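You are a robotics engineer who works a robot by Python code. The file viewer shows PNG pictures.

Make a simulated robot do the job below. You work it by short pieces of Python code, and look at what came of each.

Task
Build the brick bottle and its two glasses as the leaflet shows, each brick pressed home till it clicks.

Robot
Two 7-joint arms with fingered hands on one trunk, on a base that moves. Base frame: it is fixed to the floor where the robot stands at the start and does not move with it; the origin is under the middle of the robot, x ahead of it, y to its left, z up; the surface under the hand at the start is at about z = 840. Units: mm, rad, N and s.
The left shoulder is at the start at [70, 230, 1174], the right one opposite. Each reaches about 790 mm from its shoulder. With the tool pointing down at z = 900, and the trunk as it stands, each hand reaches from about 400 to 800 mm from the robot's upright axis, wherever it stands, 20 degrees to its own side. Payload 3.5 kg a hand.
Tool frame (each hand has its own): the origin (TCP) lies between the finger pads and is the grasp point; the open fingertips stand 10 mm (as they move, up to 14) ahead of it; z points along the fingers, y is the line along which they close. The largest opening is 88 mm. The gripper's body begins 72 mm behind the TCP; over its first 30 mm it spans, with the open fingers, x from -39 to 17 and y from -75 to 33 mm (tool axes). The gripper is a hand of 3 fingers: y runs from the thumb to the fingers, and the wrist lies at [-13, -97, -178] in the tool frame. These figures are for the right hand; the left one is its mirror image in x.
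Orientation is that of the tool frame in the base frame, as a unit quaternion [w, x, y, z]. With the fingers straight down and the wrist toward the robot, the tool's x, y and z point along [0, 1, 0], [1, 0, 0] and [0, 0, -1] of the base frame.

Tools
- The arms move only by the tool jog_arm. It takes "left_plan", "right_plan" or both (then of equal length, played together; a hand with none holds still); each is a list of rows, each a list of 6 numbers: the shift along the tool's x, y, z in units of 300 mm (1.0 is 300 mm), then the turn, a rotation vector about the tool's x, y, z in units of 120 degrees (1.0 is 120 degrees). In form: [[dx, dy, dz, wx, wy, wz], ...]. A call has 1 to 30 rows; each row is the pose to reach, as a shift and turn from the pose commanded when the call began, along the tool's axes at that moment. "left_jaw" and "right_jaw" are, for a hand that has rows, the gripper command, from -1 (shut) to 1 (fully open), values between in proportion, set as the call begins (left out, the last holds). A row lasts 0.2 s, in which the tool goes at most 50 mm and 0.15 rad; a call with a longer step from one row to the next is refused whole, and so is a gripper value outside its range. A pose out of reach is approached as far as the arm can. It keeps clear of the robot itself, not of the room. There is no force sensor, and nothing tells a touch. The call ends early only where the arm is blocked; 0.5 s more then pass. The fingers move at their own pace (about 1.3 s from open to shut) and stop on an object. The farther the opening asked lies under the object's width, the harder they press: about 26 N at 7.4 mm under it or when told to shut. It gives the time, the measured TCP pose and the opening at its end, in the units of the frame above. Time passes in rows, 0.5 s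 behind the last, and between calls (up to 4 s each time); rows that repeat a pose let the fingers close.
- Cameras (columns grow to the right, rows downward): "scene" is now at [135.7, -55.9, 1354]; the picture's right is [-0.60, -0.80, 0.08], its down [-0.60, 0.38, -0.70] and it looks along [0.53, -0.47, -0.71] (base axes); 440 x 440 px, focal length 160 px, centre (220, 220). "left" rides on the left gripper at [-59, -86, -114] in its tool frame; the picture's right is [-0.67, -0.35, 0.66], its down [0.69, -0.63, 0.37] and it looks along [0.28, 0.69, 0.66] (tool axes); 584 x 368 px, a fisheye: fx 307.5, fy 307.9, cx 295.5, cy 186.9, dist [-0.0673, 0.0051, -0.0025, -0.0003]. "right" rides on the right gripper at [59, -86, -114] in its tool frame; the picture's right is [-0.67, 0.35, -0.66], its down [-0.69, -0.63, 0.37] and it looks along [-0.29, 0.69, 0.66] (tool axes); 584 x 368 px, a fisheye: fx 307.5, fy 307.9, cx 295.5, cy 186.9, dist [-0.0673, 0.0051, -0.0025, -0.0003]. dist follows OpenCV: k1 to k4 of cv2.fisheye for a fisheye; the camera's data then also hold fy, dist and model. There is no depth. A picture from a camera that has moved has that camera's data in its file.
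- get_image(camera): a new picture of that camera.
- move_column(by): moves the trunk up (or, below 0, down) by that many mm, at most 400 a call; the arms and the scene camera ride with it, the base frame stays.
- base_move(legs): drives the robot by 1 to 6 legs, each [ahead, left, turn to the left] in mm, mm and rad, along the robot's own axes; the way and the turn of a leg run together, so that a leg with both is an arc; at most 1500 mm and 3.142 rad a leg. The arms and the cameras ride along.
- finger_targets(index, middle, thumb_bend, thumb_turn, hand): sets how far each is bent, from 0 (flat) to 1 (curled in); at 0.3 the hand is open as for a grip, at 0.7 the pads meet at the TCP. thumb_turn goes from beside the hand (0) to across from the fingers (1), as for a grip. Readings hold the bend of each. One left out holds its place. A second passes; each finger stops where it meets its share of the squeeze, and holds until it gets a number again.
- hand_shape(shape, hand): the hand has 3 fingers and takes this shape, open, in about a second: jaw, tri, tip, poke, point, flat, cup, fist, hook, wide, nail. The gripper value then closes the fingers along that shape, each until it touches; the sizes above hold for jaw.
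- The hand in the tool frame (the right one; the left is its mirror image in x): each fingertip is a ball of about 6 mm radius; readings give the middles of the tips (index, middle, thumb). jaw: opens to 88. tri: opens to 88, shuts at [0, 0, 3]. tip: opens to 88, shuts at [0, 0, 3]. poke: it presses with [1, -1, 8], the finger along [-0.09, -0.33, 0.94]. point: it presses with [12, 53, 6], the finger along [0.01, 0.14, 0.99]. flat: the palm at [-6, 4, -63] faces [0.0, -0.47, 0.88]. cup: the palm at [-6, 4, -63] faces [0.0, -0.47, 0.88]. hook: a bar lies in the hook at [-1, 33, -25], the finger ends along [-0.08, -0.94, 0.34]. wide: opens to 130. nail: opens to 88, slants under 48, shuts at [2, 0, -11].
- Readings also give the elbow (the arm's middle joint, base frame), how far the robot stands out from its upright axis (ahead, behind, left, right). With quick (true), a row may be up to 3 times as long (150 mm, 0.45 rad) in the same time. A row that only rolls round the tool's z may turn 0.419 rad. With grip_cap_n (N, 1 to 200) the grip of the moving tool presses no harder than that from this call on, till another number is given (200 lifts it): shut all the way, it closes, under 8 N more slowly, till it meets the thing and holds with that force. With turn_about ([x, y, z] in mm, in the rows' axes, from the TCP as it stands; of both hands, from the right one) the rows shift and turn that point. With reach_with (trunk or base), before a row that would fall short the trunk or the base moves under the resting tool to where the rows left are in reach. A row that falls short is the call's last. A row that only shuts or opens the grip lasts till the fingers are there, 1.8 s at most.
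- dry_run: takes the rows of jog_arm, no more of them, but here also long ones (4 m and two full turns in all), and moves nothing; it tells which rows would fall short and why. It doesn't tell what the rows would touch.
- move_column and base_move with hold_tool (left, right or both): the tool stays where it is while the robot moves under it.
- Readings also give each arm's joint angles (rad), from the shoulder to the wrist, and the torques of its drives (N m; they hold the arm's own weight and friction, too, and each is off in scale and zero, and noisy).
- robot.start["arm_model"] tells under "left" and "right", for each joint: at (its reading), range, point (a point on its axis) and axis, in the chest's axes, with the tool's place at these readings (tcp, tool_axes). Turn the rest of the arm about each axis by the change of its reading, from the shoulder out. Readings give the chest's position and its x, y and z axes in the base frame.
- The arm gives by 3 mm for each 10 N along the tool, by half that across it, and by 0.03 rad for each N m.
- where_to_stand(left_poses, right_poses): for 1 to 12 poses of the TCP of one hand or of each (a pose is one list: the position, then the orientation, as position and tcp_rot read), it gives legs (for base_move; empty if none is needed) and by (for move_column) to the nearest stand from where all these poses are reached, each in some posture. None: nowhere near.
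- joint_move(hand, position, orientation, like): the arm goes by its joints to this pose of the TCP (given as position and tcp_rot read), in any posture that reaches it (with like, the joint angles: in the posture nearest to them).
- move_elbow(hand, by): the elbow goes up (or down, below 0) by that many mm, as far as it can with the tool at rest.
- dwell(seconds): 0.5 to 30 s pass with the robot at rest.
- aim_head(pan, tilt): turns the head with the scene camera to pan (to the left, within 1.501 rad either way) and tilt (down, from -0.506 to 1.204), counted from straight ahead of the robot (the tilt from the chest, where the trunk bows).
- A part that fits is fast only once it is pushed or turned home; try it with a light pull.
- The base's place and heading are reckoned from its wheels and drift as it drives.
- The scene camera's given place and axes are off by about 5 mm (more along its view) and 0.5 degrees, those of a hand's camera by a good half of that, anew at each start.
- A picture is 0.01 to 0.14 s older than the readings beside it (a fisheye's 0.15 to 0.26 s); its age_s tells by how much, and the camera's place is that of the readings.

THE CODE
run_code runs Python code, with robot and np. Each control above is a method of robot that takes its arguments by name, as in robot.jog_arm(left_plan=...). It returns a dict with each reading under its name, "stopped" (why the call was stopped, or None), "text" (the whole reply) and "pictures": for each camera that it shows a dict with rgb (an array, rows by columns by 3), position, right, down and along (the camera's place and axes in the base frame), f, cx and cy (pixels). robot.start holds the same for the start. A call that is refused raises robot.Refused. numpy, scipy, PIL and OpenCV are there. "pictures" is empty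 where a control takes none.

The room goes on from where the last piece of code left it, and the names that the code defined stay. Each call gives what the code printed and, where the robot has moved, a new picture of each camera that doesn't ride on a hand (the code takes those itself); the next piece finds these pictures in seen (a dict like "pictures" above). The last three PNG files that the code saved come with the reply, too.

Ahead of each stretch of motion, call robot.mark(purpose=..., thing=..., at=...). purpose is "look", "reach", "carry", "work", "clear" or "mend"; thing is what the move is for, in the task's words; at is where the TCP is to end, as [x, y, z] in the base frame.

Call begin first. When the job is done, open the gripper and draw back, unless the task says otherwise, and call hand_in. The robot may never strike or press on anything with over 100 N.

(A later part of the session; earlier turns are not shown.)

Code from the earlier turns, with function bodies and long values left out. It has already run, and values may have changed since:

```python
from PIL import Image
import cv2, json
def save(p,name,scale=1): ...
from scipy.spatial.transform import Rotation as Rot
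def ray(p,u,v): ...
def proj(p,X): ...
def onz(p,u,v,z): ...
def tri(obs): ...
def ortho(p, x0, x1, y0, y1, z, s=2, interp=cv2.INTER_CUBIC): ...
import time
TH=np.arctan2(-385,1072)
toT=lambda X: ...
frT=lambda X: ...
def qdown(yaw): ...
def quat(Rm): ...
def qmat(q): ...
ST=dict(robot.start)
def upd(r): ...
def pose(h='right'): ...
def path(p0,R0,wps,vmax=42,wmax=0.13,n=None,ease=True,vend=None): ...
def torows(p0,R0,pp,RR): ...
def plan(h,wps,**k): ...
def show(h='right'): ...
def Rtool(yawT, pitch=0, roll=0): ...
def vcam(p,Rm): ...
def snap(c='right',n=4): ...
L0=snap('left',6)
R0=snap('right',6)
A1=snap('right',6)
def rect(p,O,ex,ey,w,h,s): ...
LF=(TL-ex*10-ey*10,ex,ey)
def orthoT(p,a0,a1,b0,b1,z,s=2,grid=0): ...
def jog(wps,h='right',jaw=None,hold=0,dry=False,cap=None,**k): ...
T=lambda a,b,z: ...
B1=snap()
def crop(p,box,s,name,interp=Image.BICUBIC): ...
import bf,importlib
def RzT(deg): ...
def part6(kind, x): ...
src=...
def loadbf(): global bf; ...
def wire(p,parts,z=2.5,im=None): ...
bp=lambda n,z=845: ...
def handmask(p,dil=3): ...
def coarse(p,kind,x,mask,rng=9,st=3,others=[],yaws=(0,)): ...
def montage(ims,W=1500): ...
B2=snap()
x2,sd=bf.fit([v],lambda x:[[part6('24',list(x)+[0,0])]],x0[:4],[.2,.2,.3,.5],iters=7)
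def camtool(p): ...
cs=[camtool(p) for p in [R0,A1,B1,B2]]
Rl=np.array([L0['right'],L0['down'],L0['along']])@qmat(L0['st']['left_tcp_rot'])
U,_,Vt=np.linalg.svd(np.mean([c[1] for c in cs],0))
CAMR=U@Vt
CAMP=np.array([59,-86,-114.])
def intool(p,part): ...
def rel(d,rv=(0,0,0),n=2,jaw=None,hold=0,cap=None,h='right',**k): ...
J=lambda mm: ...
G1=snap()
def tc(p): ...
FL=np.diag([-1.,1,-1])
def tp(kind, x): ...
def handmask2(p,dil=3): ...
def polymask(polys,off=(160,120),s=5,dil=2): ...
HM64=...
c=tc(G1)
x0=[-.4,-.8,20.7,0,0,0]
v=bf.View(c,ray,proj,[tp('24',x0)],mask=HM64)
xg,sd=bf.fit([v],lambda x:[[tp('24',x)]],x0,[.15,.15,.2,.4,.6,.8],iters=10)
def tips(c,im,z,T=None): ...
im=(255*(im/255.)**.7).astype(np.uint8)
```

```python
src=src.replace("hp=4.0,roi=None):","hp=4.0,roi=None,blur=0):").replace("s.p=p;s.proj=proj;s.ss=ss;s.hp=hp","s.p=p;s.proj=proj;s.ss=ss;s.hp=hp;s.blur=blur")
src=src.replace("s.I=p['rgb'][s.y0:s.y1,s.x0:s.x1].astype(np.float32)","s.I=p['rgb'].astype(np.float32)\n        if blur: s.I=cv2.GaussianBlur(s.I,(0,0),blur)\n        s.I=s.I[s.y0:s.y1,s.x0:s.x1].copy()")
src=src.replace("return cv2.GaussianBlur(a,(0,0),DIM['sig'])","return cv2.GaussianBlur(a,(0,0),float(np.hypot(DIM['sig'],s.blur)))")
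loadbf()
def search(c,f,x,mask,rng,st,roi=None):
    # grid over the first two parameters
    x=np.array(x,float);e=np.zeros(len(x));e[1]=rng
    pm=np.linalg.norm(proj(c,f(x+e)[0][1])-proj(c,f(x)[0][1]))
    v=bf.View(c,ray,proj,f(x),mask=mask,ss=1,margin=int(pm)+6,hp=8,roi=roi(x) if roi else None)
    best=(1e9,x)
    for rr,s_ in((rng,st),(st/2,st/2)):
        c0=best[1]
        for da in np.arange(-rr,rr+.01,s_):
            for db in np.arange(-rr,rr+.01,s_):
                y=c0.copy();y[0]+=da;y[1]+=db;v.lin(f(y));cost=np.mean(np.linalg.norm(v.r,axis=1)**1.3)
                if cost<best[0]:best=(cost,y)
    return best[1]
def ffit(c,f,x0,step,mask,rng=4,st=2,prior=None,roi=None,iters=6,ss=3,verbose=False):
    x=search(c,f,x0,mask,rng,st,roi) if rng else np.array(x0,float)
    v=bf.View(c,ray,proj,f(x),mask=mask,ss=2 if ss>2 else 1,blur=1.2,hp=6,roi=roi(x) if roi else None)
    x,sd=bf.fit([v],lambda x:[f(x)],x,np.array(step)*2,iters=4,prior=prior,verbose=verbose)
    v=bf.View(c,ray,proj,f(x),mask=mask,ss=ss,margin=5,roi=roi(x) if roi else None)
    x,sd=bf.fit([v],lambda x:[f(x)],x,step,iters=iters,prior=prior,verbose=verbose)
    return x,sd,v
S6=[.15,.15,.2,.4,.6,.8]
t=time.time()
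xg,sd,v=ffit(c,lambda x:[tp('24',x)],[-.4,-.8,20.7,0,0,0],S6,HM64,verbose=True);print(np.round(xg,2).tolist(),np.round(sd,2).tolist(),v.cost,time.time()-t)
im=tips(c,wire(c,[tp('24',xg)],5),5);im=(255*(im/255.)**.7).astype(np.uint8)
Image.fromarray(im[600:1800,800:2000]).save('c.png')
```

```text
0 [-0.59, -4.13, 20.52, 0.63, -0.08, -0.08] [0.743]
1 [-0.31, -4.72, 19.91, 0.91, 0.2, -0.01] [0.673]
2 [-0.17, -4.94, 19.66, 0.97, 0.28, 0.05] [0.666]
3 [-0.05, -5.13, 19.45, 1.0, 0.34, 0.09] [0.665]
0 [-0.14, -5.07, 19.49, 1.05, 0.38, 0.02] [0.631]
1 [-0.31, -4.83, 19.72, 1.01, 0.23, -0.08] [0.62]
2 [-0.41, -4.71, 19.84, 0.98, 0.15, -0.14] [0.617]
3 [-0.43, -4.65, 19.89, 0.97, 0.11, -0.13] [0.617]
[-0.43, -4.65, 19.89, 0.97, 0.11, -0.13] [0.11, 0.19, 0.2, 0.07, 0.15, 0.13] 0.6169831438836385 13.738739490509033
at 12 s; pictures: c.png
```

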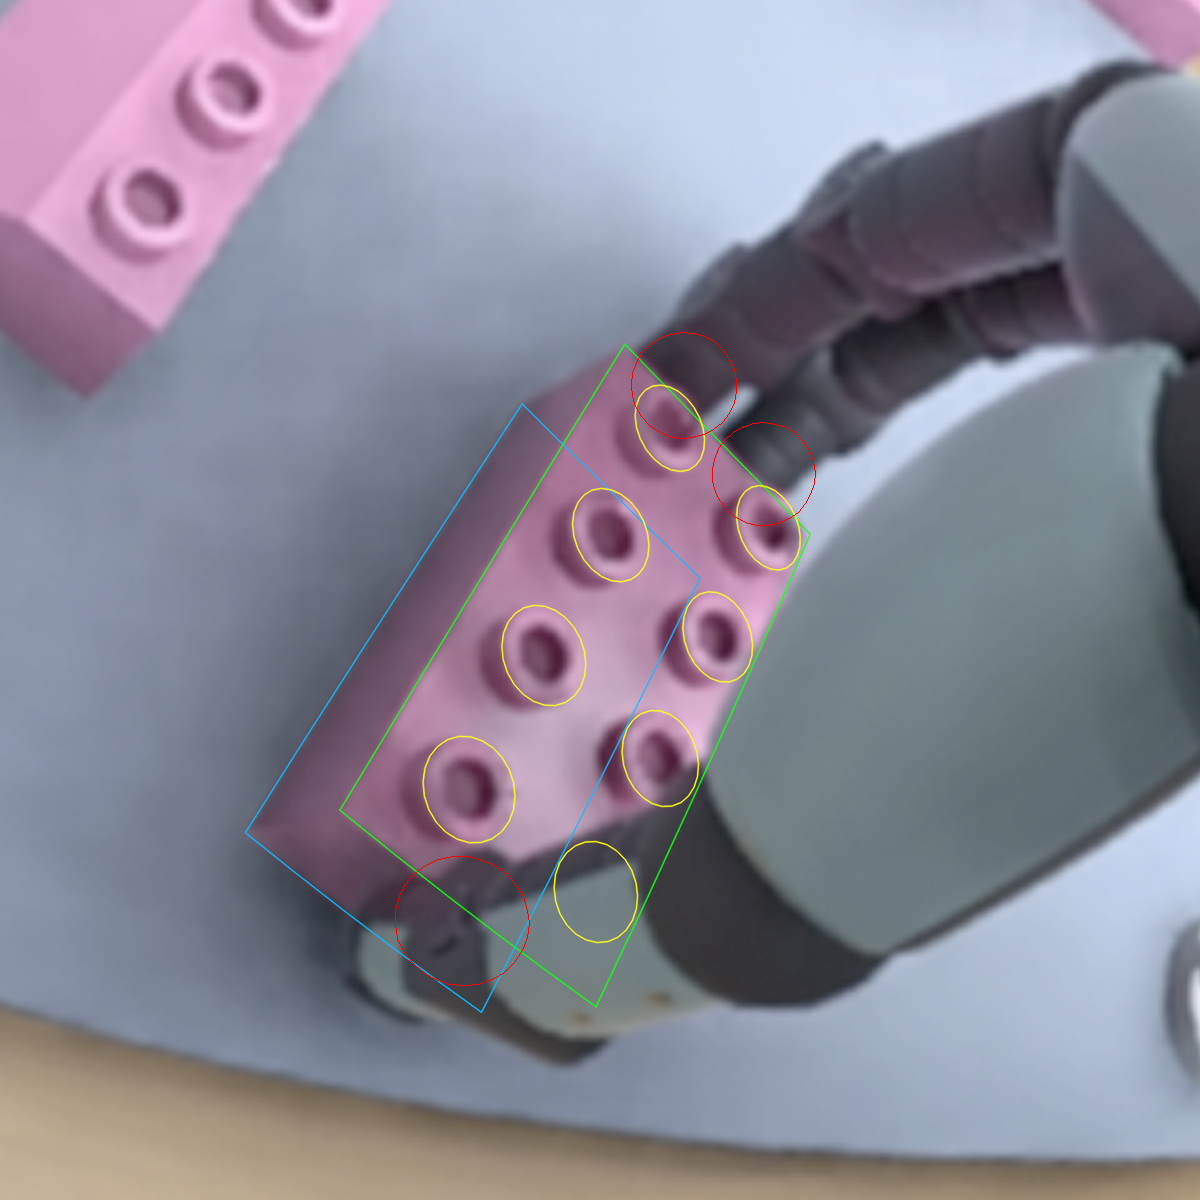

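```python
AM=robot.start['arm_model']['right'];AT=np.array(AM['at']);RG=np.array(AM['range']);PT=np.array(AM['point']);AX=np.array(AM['axis']);AX/=np.linalg.norm(AX,axis=1)[:,None]
TCP0=np.array(AM['tcp']);TA0=np.array(AM['tool_axes']).T
def rod(a,t):
    K=np.array([[0,-a[2],a[1]],[a[2],0,-a[0]],[-a[1],a[0],0]]);return np.eye(3)+np.sin(t)*K+(1-np.cos(t))*K@K
def fk(q):
    Rm=np.eye(3);t=np.zeros(3);ps=[];ax=[]
    for i in range(7):
        ps.append(Rm@PT[i]+t);ax.append(Rm@AX[i]);Ri=rod(AX[i],q[i]-AT[i]);t=Rm@(PT[i]-Ri@PT[i])+t;Rm=Rm@Ri
    return Rm@TCP0+t,Rm@TA0,np.array(ps),np.array(ax)
def jac(q):
    p,Rm,ps,ax=fk(q);return np.vstack([np.cross(ax,p-ps).T,ax.T*200]),p,Rm,ps
def ik(p,Rm,q,it=60,pull=None):
    q=np.array(q,float)
    for i in range(it):
        Jm,p1,R1,ps=jac(q);e=np.r_[p-p1,Rot.from_matrix(Rm@R1.T).as_rotvec()*200]
        if np.linalg.norm(e)<.3 and pull is None:break
        dq=Jm.T@np.linalg.solve(Jm@Jm.T+100*np.eye(6),e);dq/=max(1,np.abs(dq).max()/.25)
        q=np.clip(q+dq,RG[:,0],RG[:,1])
    return q,np.linalg.norm(e)
CH_R=np.array(ST['chest axes']).T;CH_P=np.array([14.,0,1147])
p,Rm,ps,ax=fk(np.array(ST['right_joint angles']));print(CH_R@p+CH_P,ST['right_position'],CH_R@ps[3]+CH_P,ST['right_elbow']);print((ps@CH_R.T+CH_P))
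def stand_frame(st): # a,b,heading(deg) in table frame -> chest pose in base frame
    Rz=Rot.from_euler('z',TH+np.radians(st[2])).as_matrix();return frT([st[0],st[1],0])+Rz@CH_P,Rz@CH_R
def family(st,p,Rm,q0):
    cp,cR=stand_frame(st);pc=cR.T@(p-cp);Rc=cR.T@Rm
    q,e=ik(pc,Rc,q0,150)
    if e>1: return []
    out=[]
    for sg in(1,-1):
        qq=q.copy();nprev=None
        for i in range(40):
            Jm,_,_,ps=jac(qq);nv=np.linalg.svd(Jm)[2][-1]
            if nprev is None: nv*=sg*np.sign(nv[2])
            elif nv@nprev<0: nv=-nv
            nprev=nv;out.append((qq.copy(),toT(ps@cR.T+cp),min((qq-RG[:,0]).min(),(RG[:,1]-qq).min())))
            qq,e=ik(pc,Rc,qq+nv*.12,8)
            if e>1 or min((qq-RG[:,0]).min(),(RG[:,1]-qq).min())<.02:break
    return out
def summ(F):
    if not F: return 'none'
    b=max(F,key=lambda f:f[2]);z=[f[1][3][2] for f in F]
    return 'margin %.2f elbow %s zrange %d-%d q %s'%(b[2],b[1][3].round(),min(z),max(z),np.round(b[0],2).tolist())
qs=np.array(ST['right_joint angles'])
for st in [(120,-130,20),(120,-200,10),(100,-250,0),(60,-300,0)]:
    print(st)
    for yaw,z in [(6,865),(-84,885),(96,885),(6,1010)]:
        print('   ',yaw,z,summ(family(st,T(559,-680,z),Rtool(yaw),[.8,1.8,-.8,1.8,1.8,-1.2,1.2])))
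```

```text
[ 528.6 -221.9  866.4] [531.5, -222.5, 865.3] [ 288.4 -409.  1033.8] [286.6, -410.4, 1033.3]
[[  51.1 -171.2 1143. ]
 [  68.8 -235.9 1149.3]
 [ 128.8 -294.2 1115. ]
 [ 288.4 -409.  1033.8]
 [ 355.2 -340.2 1029.7]
 [ 445.9 -168.9 1044. ]
 [ 471.3 -190.3 1000.1]]
(120, -130, 20)
    6 865 margin 0.13 elbow [ 254. -619. 1221.] zrange 1176-1229 q [1.73, 2.37, -2.43, 1.63, 2.66, -0.39, -0.88]
    -84 885 margin 0.44 elbow [ 338. -595. 1271.] zrange 1149-1316 q [0.87, 2.13, -1.58, 1.92, 1.41, -1.14, 2.53]
    96 885 margin 0.13 elbow [ 345. -612. 1062.] zrange 1045-1103 q [-0.09, 1.25, 0.57, 0.87, 2.73, -2.58, -1.02]
    6 1010 margin 0.05 elbow [ 227. -587. 1301.] zrange 1267-1301 q [1.17, 2.51, -1.75, 1.72, 2.81, -0.67, -0.65]
(120, -200, 10)
    6 865 margin 0.51 elbow [ 272. -700. 1256.] zrange 1212-1265 q [0.83, 2.05, -1.54, 1.93, 1.55, -0.07, 0.34]
    -84 885 margin 0.21 elbow [ 307. -711. 1182.] zrange 966-1245 q [0.18, 1.74, -0.43, 1.99, 1.58, -1.82, 2.79]
    96 885 margin 0.23 elbow [ 307. -694. 1039.] zrange 998-1135 q [0.17, 1.19, 0.27, 1.23, 2.63, -2.35, -0.86]
    6 1010 margin 0.24 elbow [ 192. -691. 1280.] zrange 1120-1345 q [1.3, 2.33, -1.55, 1.99, 2.14, -0.66, 0.08]
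(100, -250, 0)
    6 865 margin 0.62 elbow [ 185. -771. 1038.] zrange 875-1251 q [0.1, 1.22, -0.01, 1.89, 1.38, -1.17, 0.59]
    -84 885 margin 0.10 elbow [ 367. -688. 1271.] zrange 1130-1279 q [2.02, 1.26, -2.44, 1.88, 1.68, -1.4, 2.9]
    96 885 margin 0.36 elbow [ 303. -724. 1018.] zrange 988-1137 q [0.61, 1.0, -0.04, 1.22, 2.5, -2.38, -0.71]
    6 1010 margin 0.57 elbow [ 193. -765. 1260.] zrange 1242-1359 q [0.24, 1.99, -0.26, 1.95, 1.89, -0.77, 0.55]
(60, -300, 0)
    6 865 margin 0.65 elbow [ 195. -775.  972.] zrange 878-1260 q [0.31, 0.94, -0.02, 1.86, 1.27, -1.48, 0.68]
    -84 885 none
    96 885 margin 0.47 elbow [ 300. -745. 1014.] zrange 982-1138 q [0.75, 0.9, -0.11, 1.17, 2.4, -2.33, -0.67]
    6 1010 margin 0.59 elbow [ 228. -809. 1062.] zrange 945-1288 q [0.53, 1.21, 0.02, 1.93, 1.67, -1.74, 0.92]
at 12 s; pictures: none, as the robot has not moved
```

```python
def base_now():
    x,y,h=ST['robot x, y, heading'];p=toT([x,y,0]);return np.array([p[0],p[1],np.degrees(h-TH)])
def body2T(v,st=None):
    st=base_now() if st is None else st
    return Rot.from_euler('z',st[2],degrees=True).apply(v)+[st[0],st[1],0]
def T2body(v,st=None):
    st=base_now() if st is None else st
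    return Rot.from_euler('z',-st[2],degrees=True).apply(np.array(v,float)-[st[0],st[1],0])
def leg_to(st):
    d=T2body([st[0],st[1],0])[:2];th=np.radians(st[2]-base_now()[2])
    if abs(th)>1e-4:
        V=np.array([[np.sin(th),-(1-np.cos(th))],[1-np.cos(th),np.sin(th)]])/th;d=np.linalg.solve(V,d)
    return [float(d[0]),float(d[1]),float(th)]
def drive(st):
    lg=leg_to(st);r=upd(robot.base_move(legs=[lg]));print('leg',np.round(lg,3).tolist(),'now',base_now());return r
PS=(90,-270,0)
p,Rm=pose();pe=body2T([420,-420,950]);print(pe,body2T([420,-420,950],PS))
wps=[(p+[0,0,45],Rm),(T(545,-110,945),Rtool(-5)),(frT(pe),Rtool(6+base_now()[2]))]
jog(wps,dry=True)
robot.mark(purpose='carry',thing='pink 2x4 brick',at=list(T(559,-665,867)))
jog(wps);show();print(ST['right_elbow'])
G2=snap();save(G2,'l.png',2)
```

```text
[ 538.1 -251.3  950. ] [ 510. -690.  950.]
10 every row is in reach
right fingertips at the last pose, as now bent (base frame): [[452.0, -410.0, 945.0], [452.0, -424.0, 945.0], [384.0, -422.0, 946.0]]
right t=14.8 pos [ 420.6 -418.5  948.1] T [ 537.3 -251.7  948.1] yawT 25.4 z-axis [   -1.    -1. -1000.] open 49.6 q [0.012, 2.168, -0.344, 2.122, 1.452, -0.351, 0.836] base [1.5, 1.6, 0.0]
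[101.0, -496.3, 1299.4]
at 15 s; pictures: scene, l.png
```

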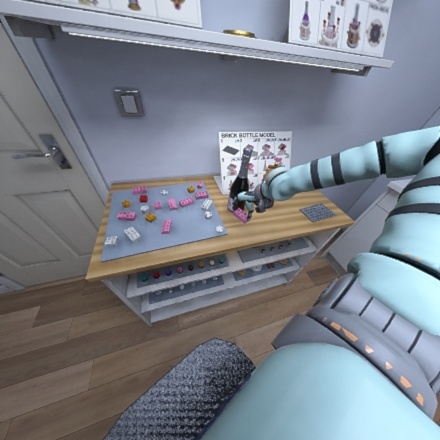

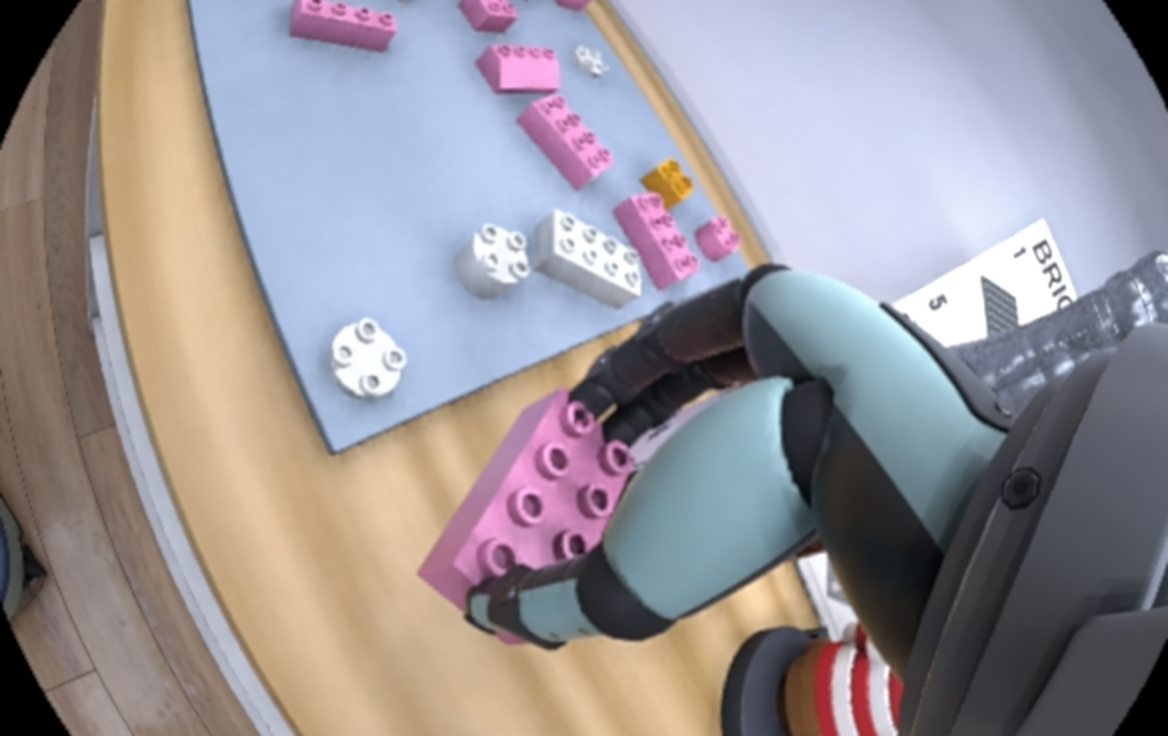

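```python
c=tc(G2);m=handmask(G2,2)
xh,sd,v=ffit(c,lambda x:[tp('24',x)],[-.4,-7,20,0,0,0],S6,m,rng=6,verbose=True);print(np.round(xh,2).tolist(),np.round(sd,2).tolist(),v.cost)
im=tips(c,wire(c,[tp('24',xh)],7),7);im=(255*(im/255.)**.6).astype(np.uint8)
Image.fromarray(im[160*7:340*7,190*7:360*7]).save('c.png');print(ST['right_fingertips'],ST['right_bend'])
crop((255*(G2['rgb']/255.)**.6).astype(np.uint8),(190,160,360,340),7,'o.png')
```

```text
0 [0.23, -6.63, 21.54, 1.08, 1.68, 1.12] [1.15]
1 [-0.72, -4.94, 23.48, 1.3, 1.4, 0.79] [0.934]
2 [-1.43, -3.94, 24.62, 1.35, 1.13, 0.43] [0.812]
3 [-1.45, -3.89, 24.7, 1.36, 1.17, 0.45] [0.769]
0 [-1.52, -3.93, 24.65, 1.43, 1.26, 0.32] [0.756]
1 [-1.55, -3.92, 24.66, 1.45, 1.27, 0.3] [0.748]
2 [-1.55, -3.96, 24.62, 1.45, 1.3, 0.28] [0.747]
3 [-1.53, -3.99, 24.59, 1.45, 1.32, 0.28] [0.747]
[-1.53, -3.99, 24.59, 1.45, 1.32, 0.28] [0.08, 0.12, 0.13, 0.06, 0.1, 0.11] 0.7474497560705544
[[4.0, 29.0, 2.6], [-8.9, 31.6, 4.6], [0.5, -34.3, 2.7]] [0.49, 0.47, 0.48, 0.99]
at 15 s; pictures: c.png, o.png
```

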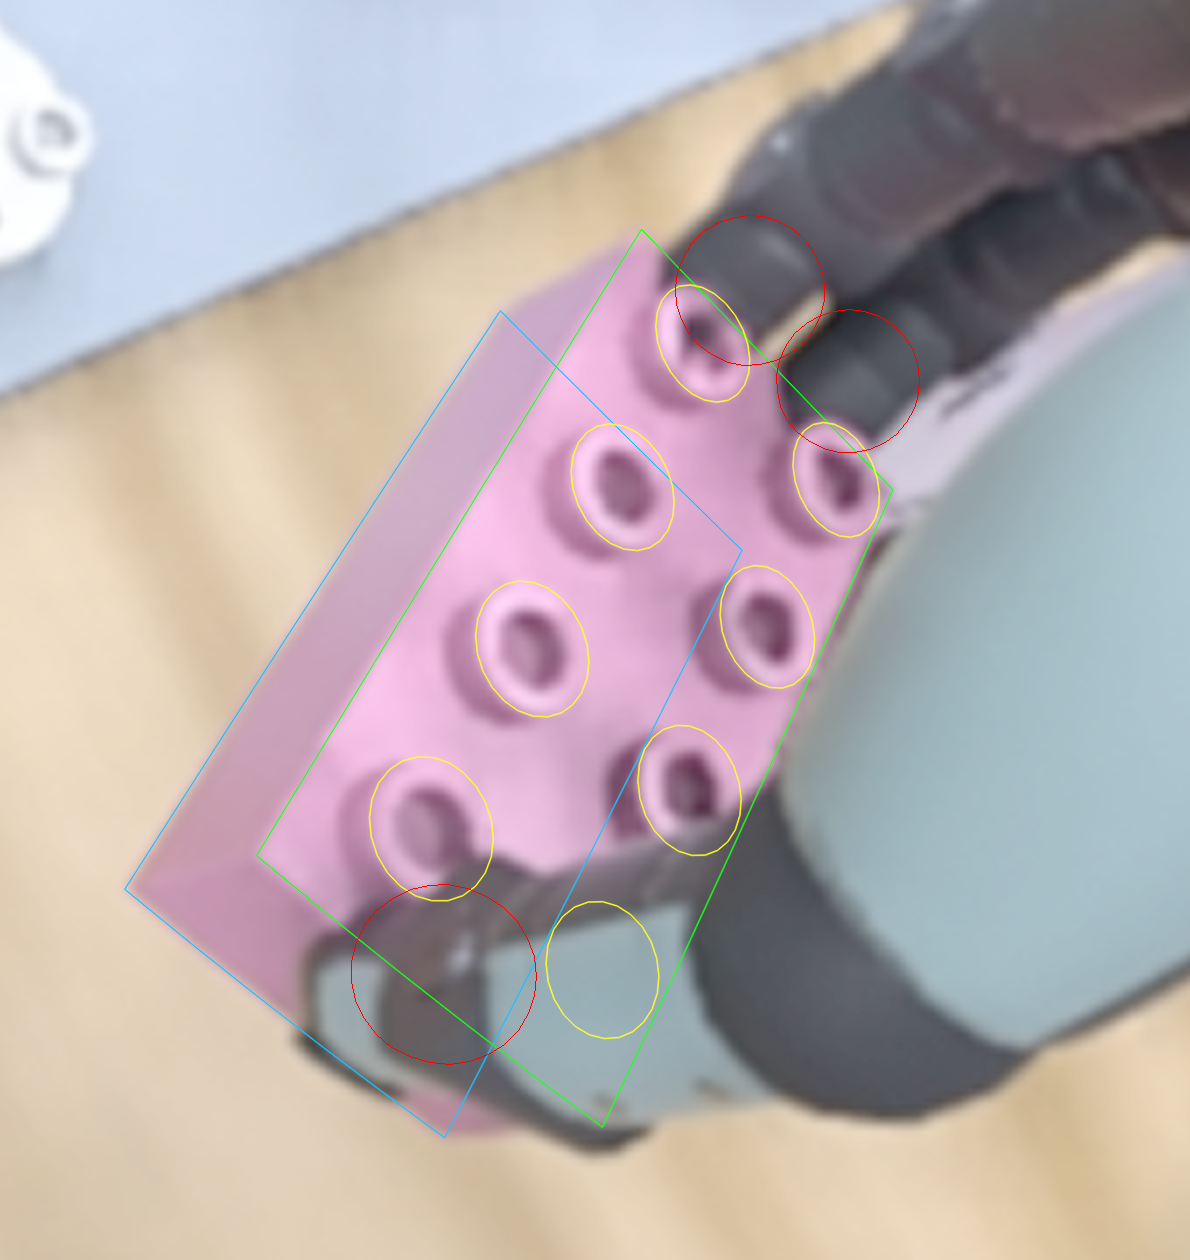

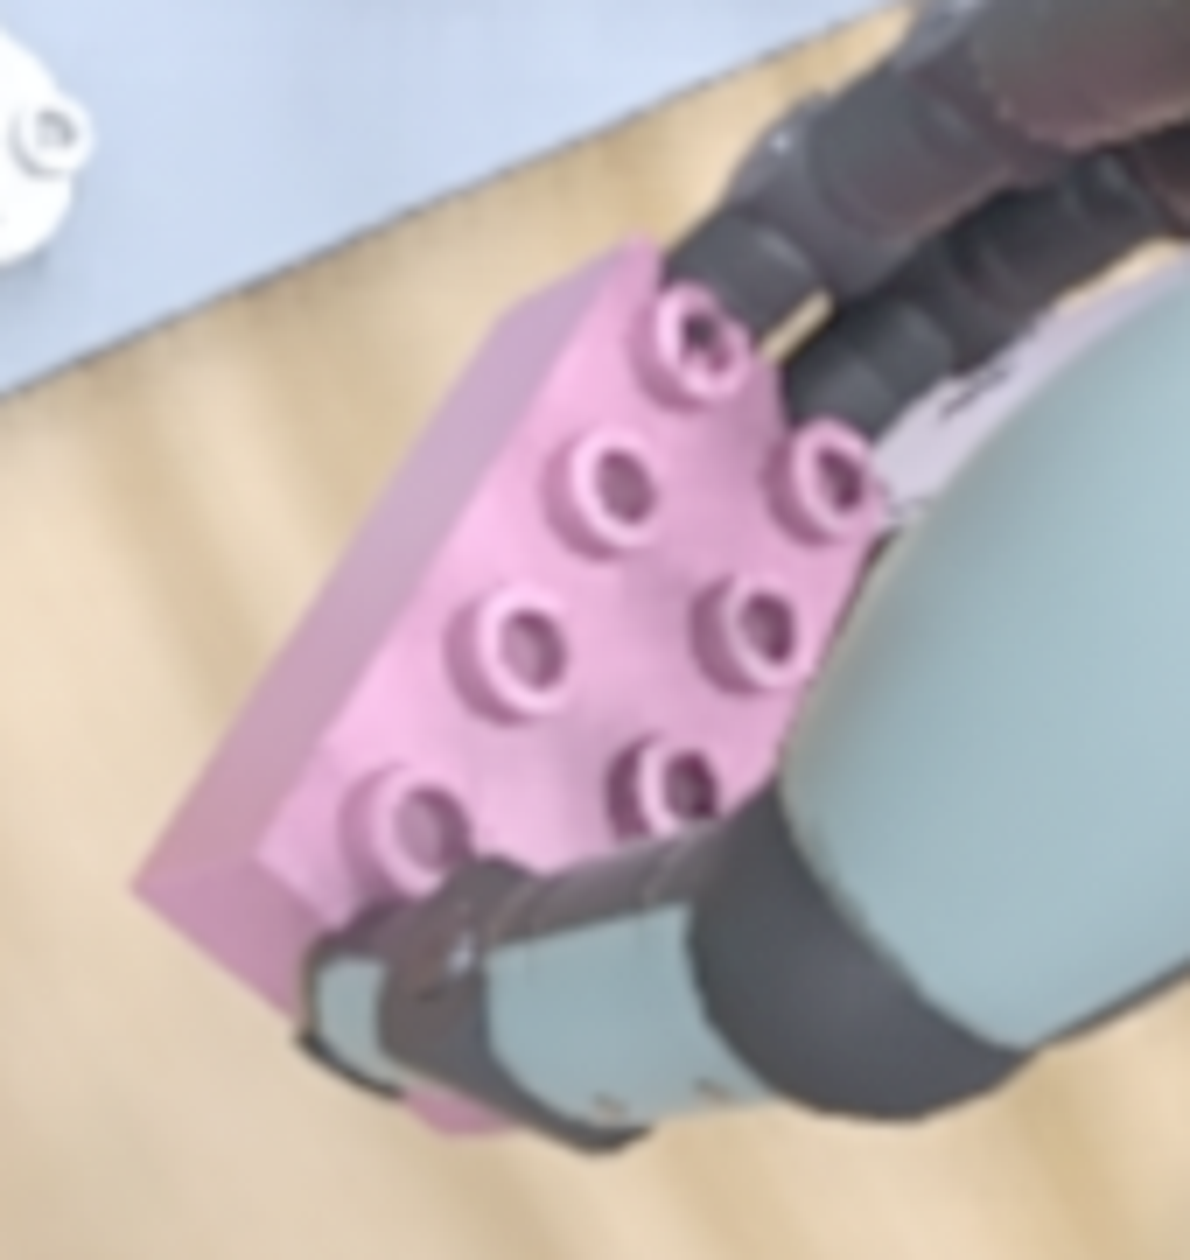

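```python
G3=snap();c=tc(G3)
xh2,sd,v=ffit(c,lambda x:[tp('24',x)],xh,S6,m,rng=0);print(np.round(xh2,2).tolist(),v.cost)
d=np.abs(G3['rgb'].astype(int)-G2['rgb']).max(-1);print(d.max(),d.mean())
Lp=snap('left',1);save(Lp,'l.png',1.5)
Sx=snap('scene',4);crop(Sx,(215,180,275,240),14,'c.png')
```

```text
[-1.54, -3.98, 24.58, 1.45, 1.31, 0.26] 0.7328275645829307
8 4.112176146515783
at 15 s; pictures: l.png, c.png
```

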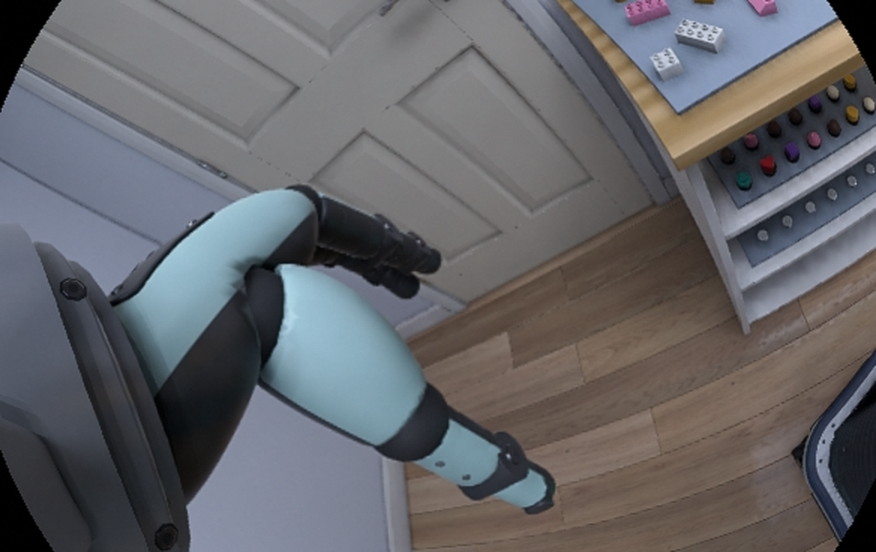

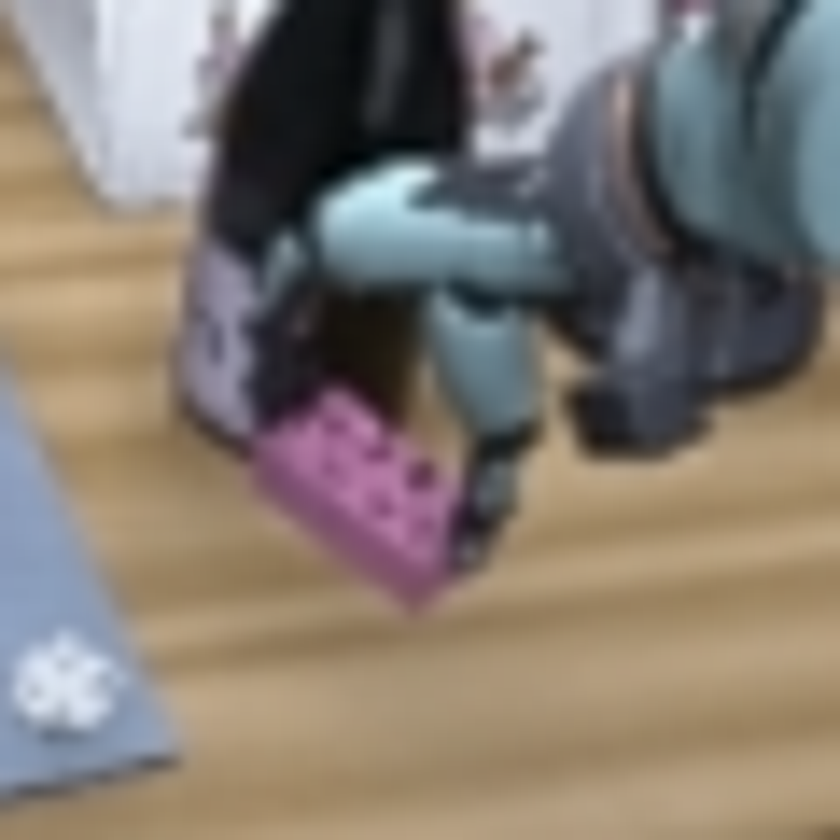

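```python
drive(PS);show()
C1=snap();save(C1,'r.png',2.5)
```

```text
leg [41.35, -284.678, -0.345] now [  90.2 -266.8   -0.1]
right t=17.4 pos [ 241.7 -817.1  947.8] T [ 503.7 -687.3  947.8] yawT 5.4 z-axis [    0.     0. -1000.] open 44.0 q [0.014, 2.166, -0.344, 2.124, 1.445, -0.353, 0.843] base [-5.3, -281.6, -0.347]
at 17 s; pictures: scene, r.png
```

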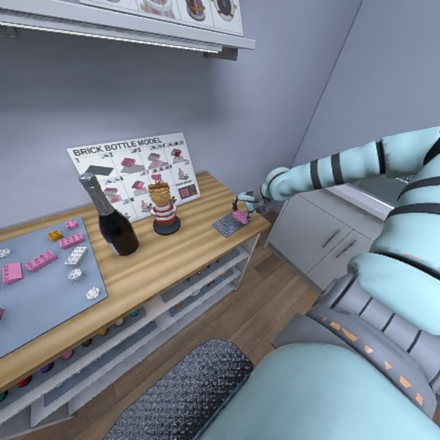

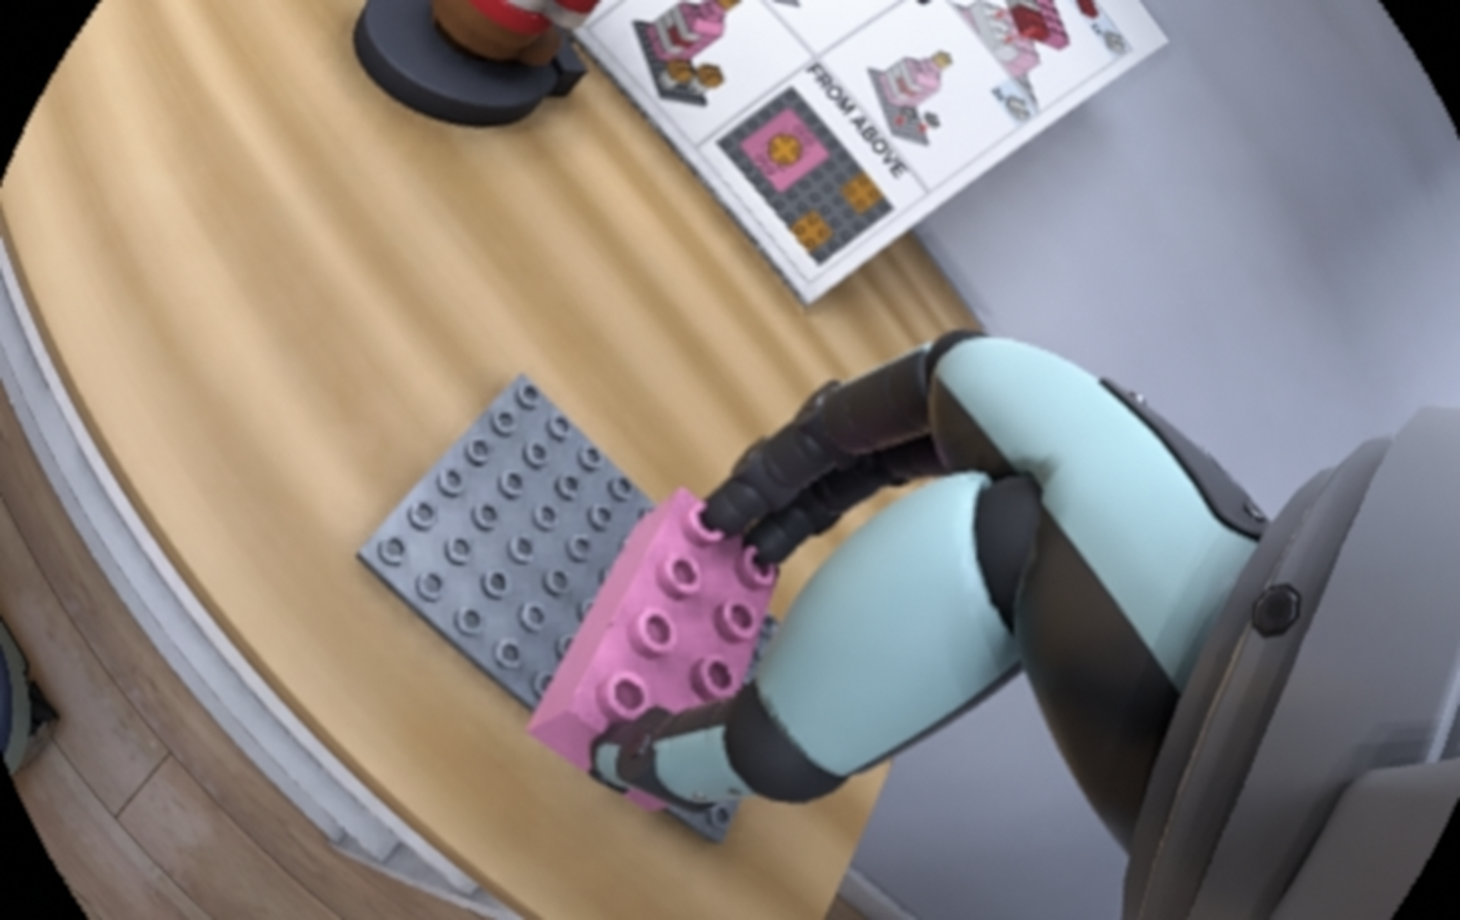

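```python
C2=snap();crop((255*(C2['rgb']/255.)**.7).astype(np.uint8),(130,130,360,350),6,'o.png')
c=tc(C2);m=handmask(C2,2)
xh,sd,v=ffit(c,lambda x:[tp('24',x)],[-1.5,-4,26,1.5,1.3,0],S6,m,rng=4);print(np.round(xh,2).tolist(),np.round(sd,2).tolist(),v.cost)
print(ST['right_fingertips'],ST['right_bend'])
im=tips(c,wire(c,[tp('24',xh)],7),7);im=(255*(im/255.)**.6).astype(np.uint8)
Image.fromarray(im[160*7:340*7,190*7:360*7]).save('c.png')
Image.fromarray(rect(C2,LF[0]+LF[1]*200,LF[1],LF[2],260,330,4)).save('l.png')
```

```text
[-2.75, -4.81, 26.27, -1.46, 5.62, -5.28] [0.09, 0.18, 0.2, 0.07, 0.14, 0.12] 0.6773577591868757
[[3.5, 27.8, 3.2], [-8.9, 31.6, 4.6], [0.1, -33.3, 1.6]] [0.5, 0.47, 0.54, 1.0]
at 17 s; pictures: o.png, c.png, l.png
```

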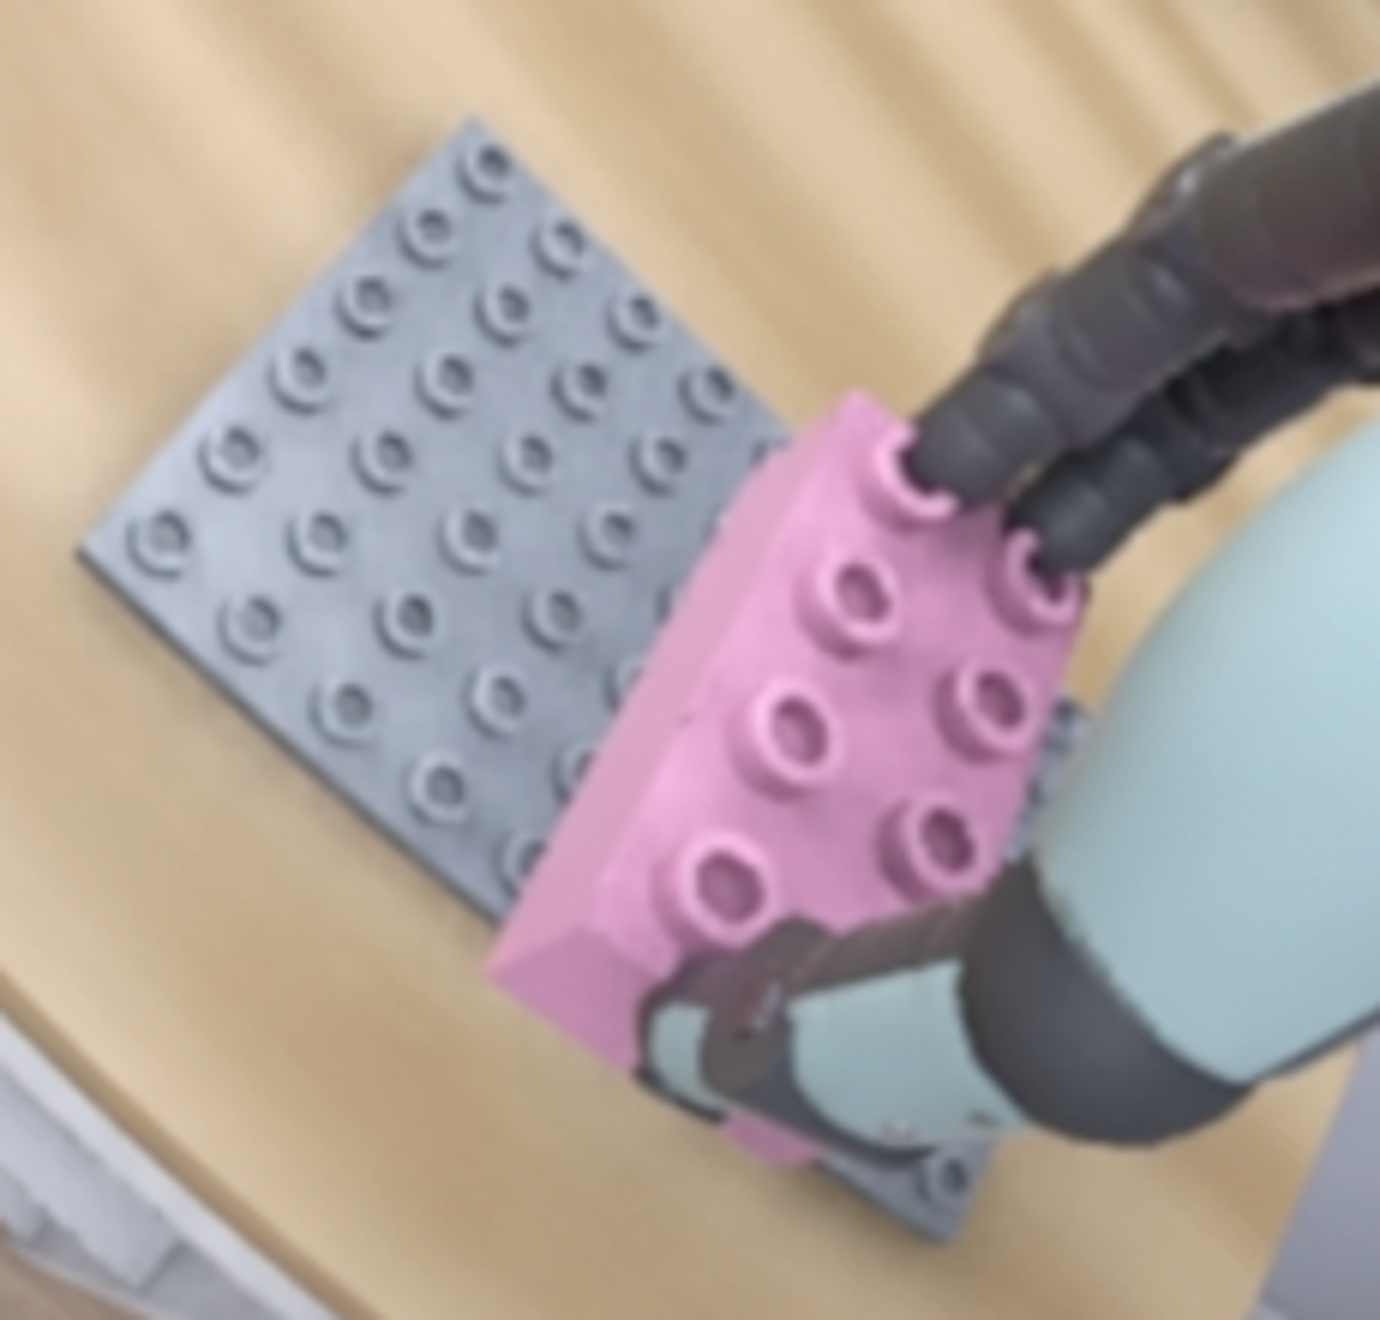

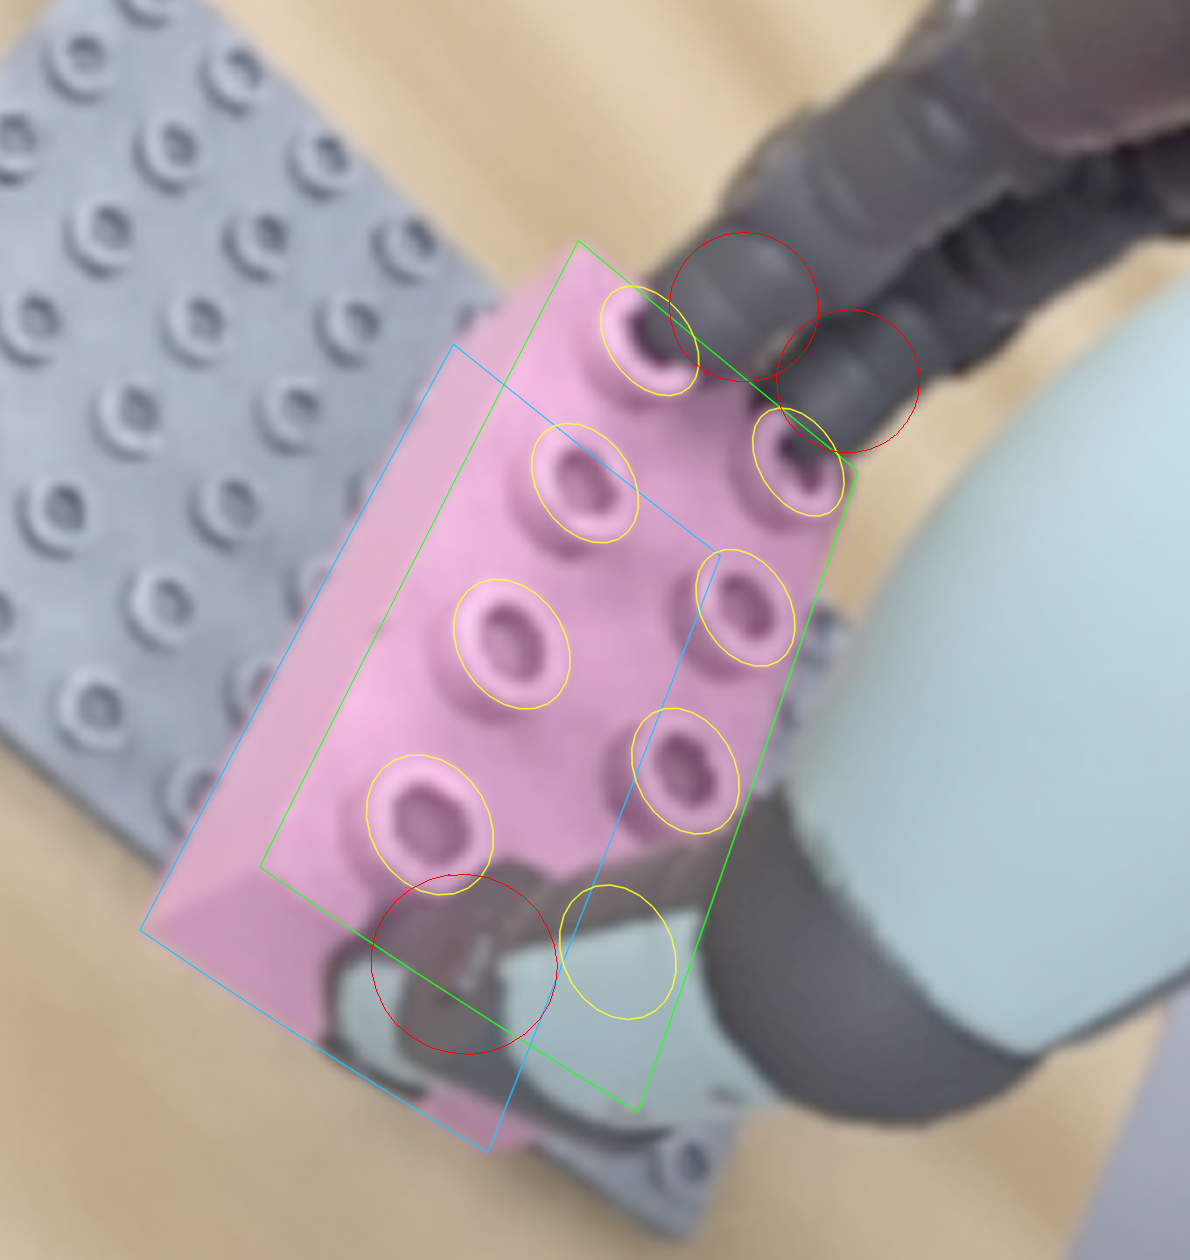

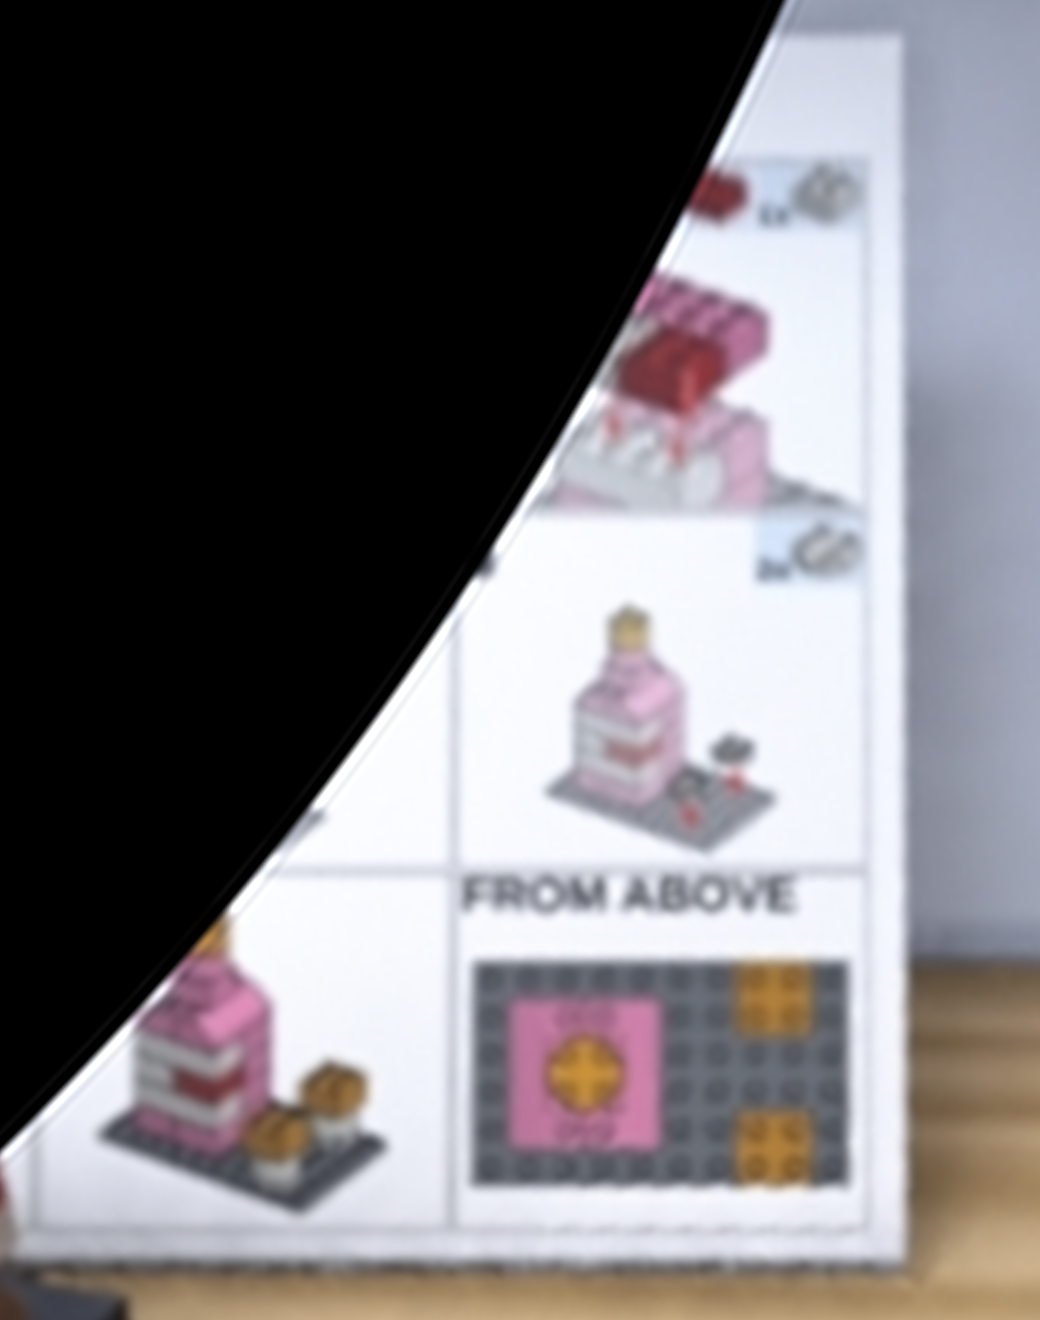

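```python
bf.DIM['hb']=3.0;D0=dict(bf.DIM)
def platepart(pos,Rm): return ('base',pos-Rm[:,2]*bf.DIM['hb'],Rm)
def partmask(c,part,dil=3):
    k,pos,Rm=part;M=np.zeros((368,584),np.uint8);cv2.fillConvexPoly(M,cv2.convexHull(np.round(proj(c,bf.corners(k)@Rm.T+pos)).astype(np.int32)),1)
    return cv2.dilate(M,cv2.getStructuringElement(cv2.MORPH_ELLIPSE,(2*dil+1,)*2))>0
# first guess from corners
pts=np.array([[130+78/6,130+548/6],[130+475/6,130+115/6],[130+945/6,130+1240/6]])-.5
from scipy.optimize import least_squares
cor=np.array([[-80,-48,0],[-80,48,0],[80,-48,0.]])
def res(x):
    _,pos,Rm=tp('base',list(x)+[0,0]);return (proj(c,cor@Rm.T+pos)-pts).ravel()
o=least_squares(res,[-20,50,100,0]);print(o.x,o.fun)
mm=handmask2(C2,3)|partmask(c,tp('24',xh))|HM64
xp,sd,v=ffit(c,lambda x:[platepart(*tp('base',x)[1:])],list(o.x)+[0,0],[.2,.2,.3,.2,.3,.3],mm,rng=2,st=1,ss=2,verbose=True);print(np.round(xp,2).tolist(),np.round(sd,2).tolist(),v.cost)
Image.fromarray(bf.overlay(v,6)).save('c.png')
```

```text
[-20.3  48.9 106.5   0.3] [ 0.4 -0.4 -0.6  0.2  0.2  0.3]
0 [-20.28, 49.06, 106.06, 0.22, -0.49, 0.09] [0.581]
1 [-20.14, 48.44, 105.11, 0.25, -0.45, -0.04] [0.542]
2 [-20.11, 48.15, 104.8, 0.2, -0.43, 0.07] [0.506]
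3 [-20.04, 47.71, 104.12, 0.18, -0.32, 0.16] [0.499]
0 [-20.03, 47.76, 104.11, 0.24, -0.33, 0.24] [0.594]
1 [-20.01, 47.65, 103.82, 0.28, -0.22, 0.17] [0.565]
2 [-19.97, 47.47, 103.46, 0.33, -0.07, 0.05] [0.56]
3 [-19.96, 47.45, 103.39, 0.35, -0.02, 0.04] [0.556]
4 [-19.97, 47.47, 103.37, 0.35, 0.01, -0.01] [0.551]
5 [-19.97, 47.51, 103.43, 0.34, 0.02, -0.0] [0.551]
[-19.97, 47.51, 103.43, 0.34, 0.02, -0.0] [0.03, 0.1, 0.17, 0.04, 0.08, 0.09] 0.551250998866036
at 17 s; pictures: c.png
```

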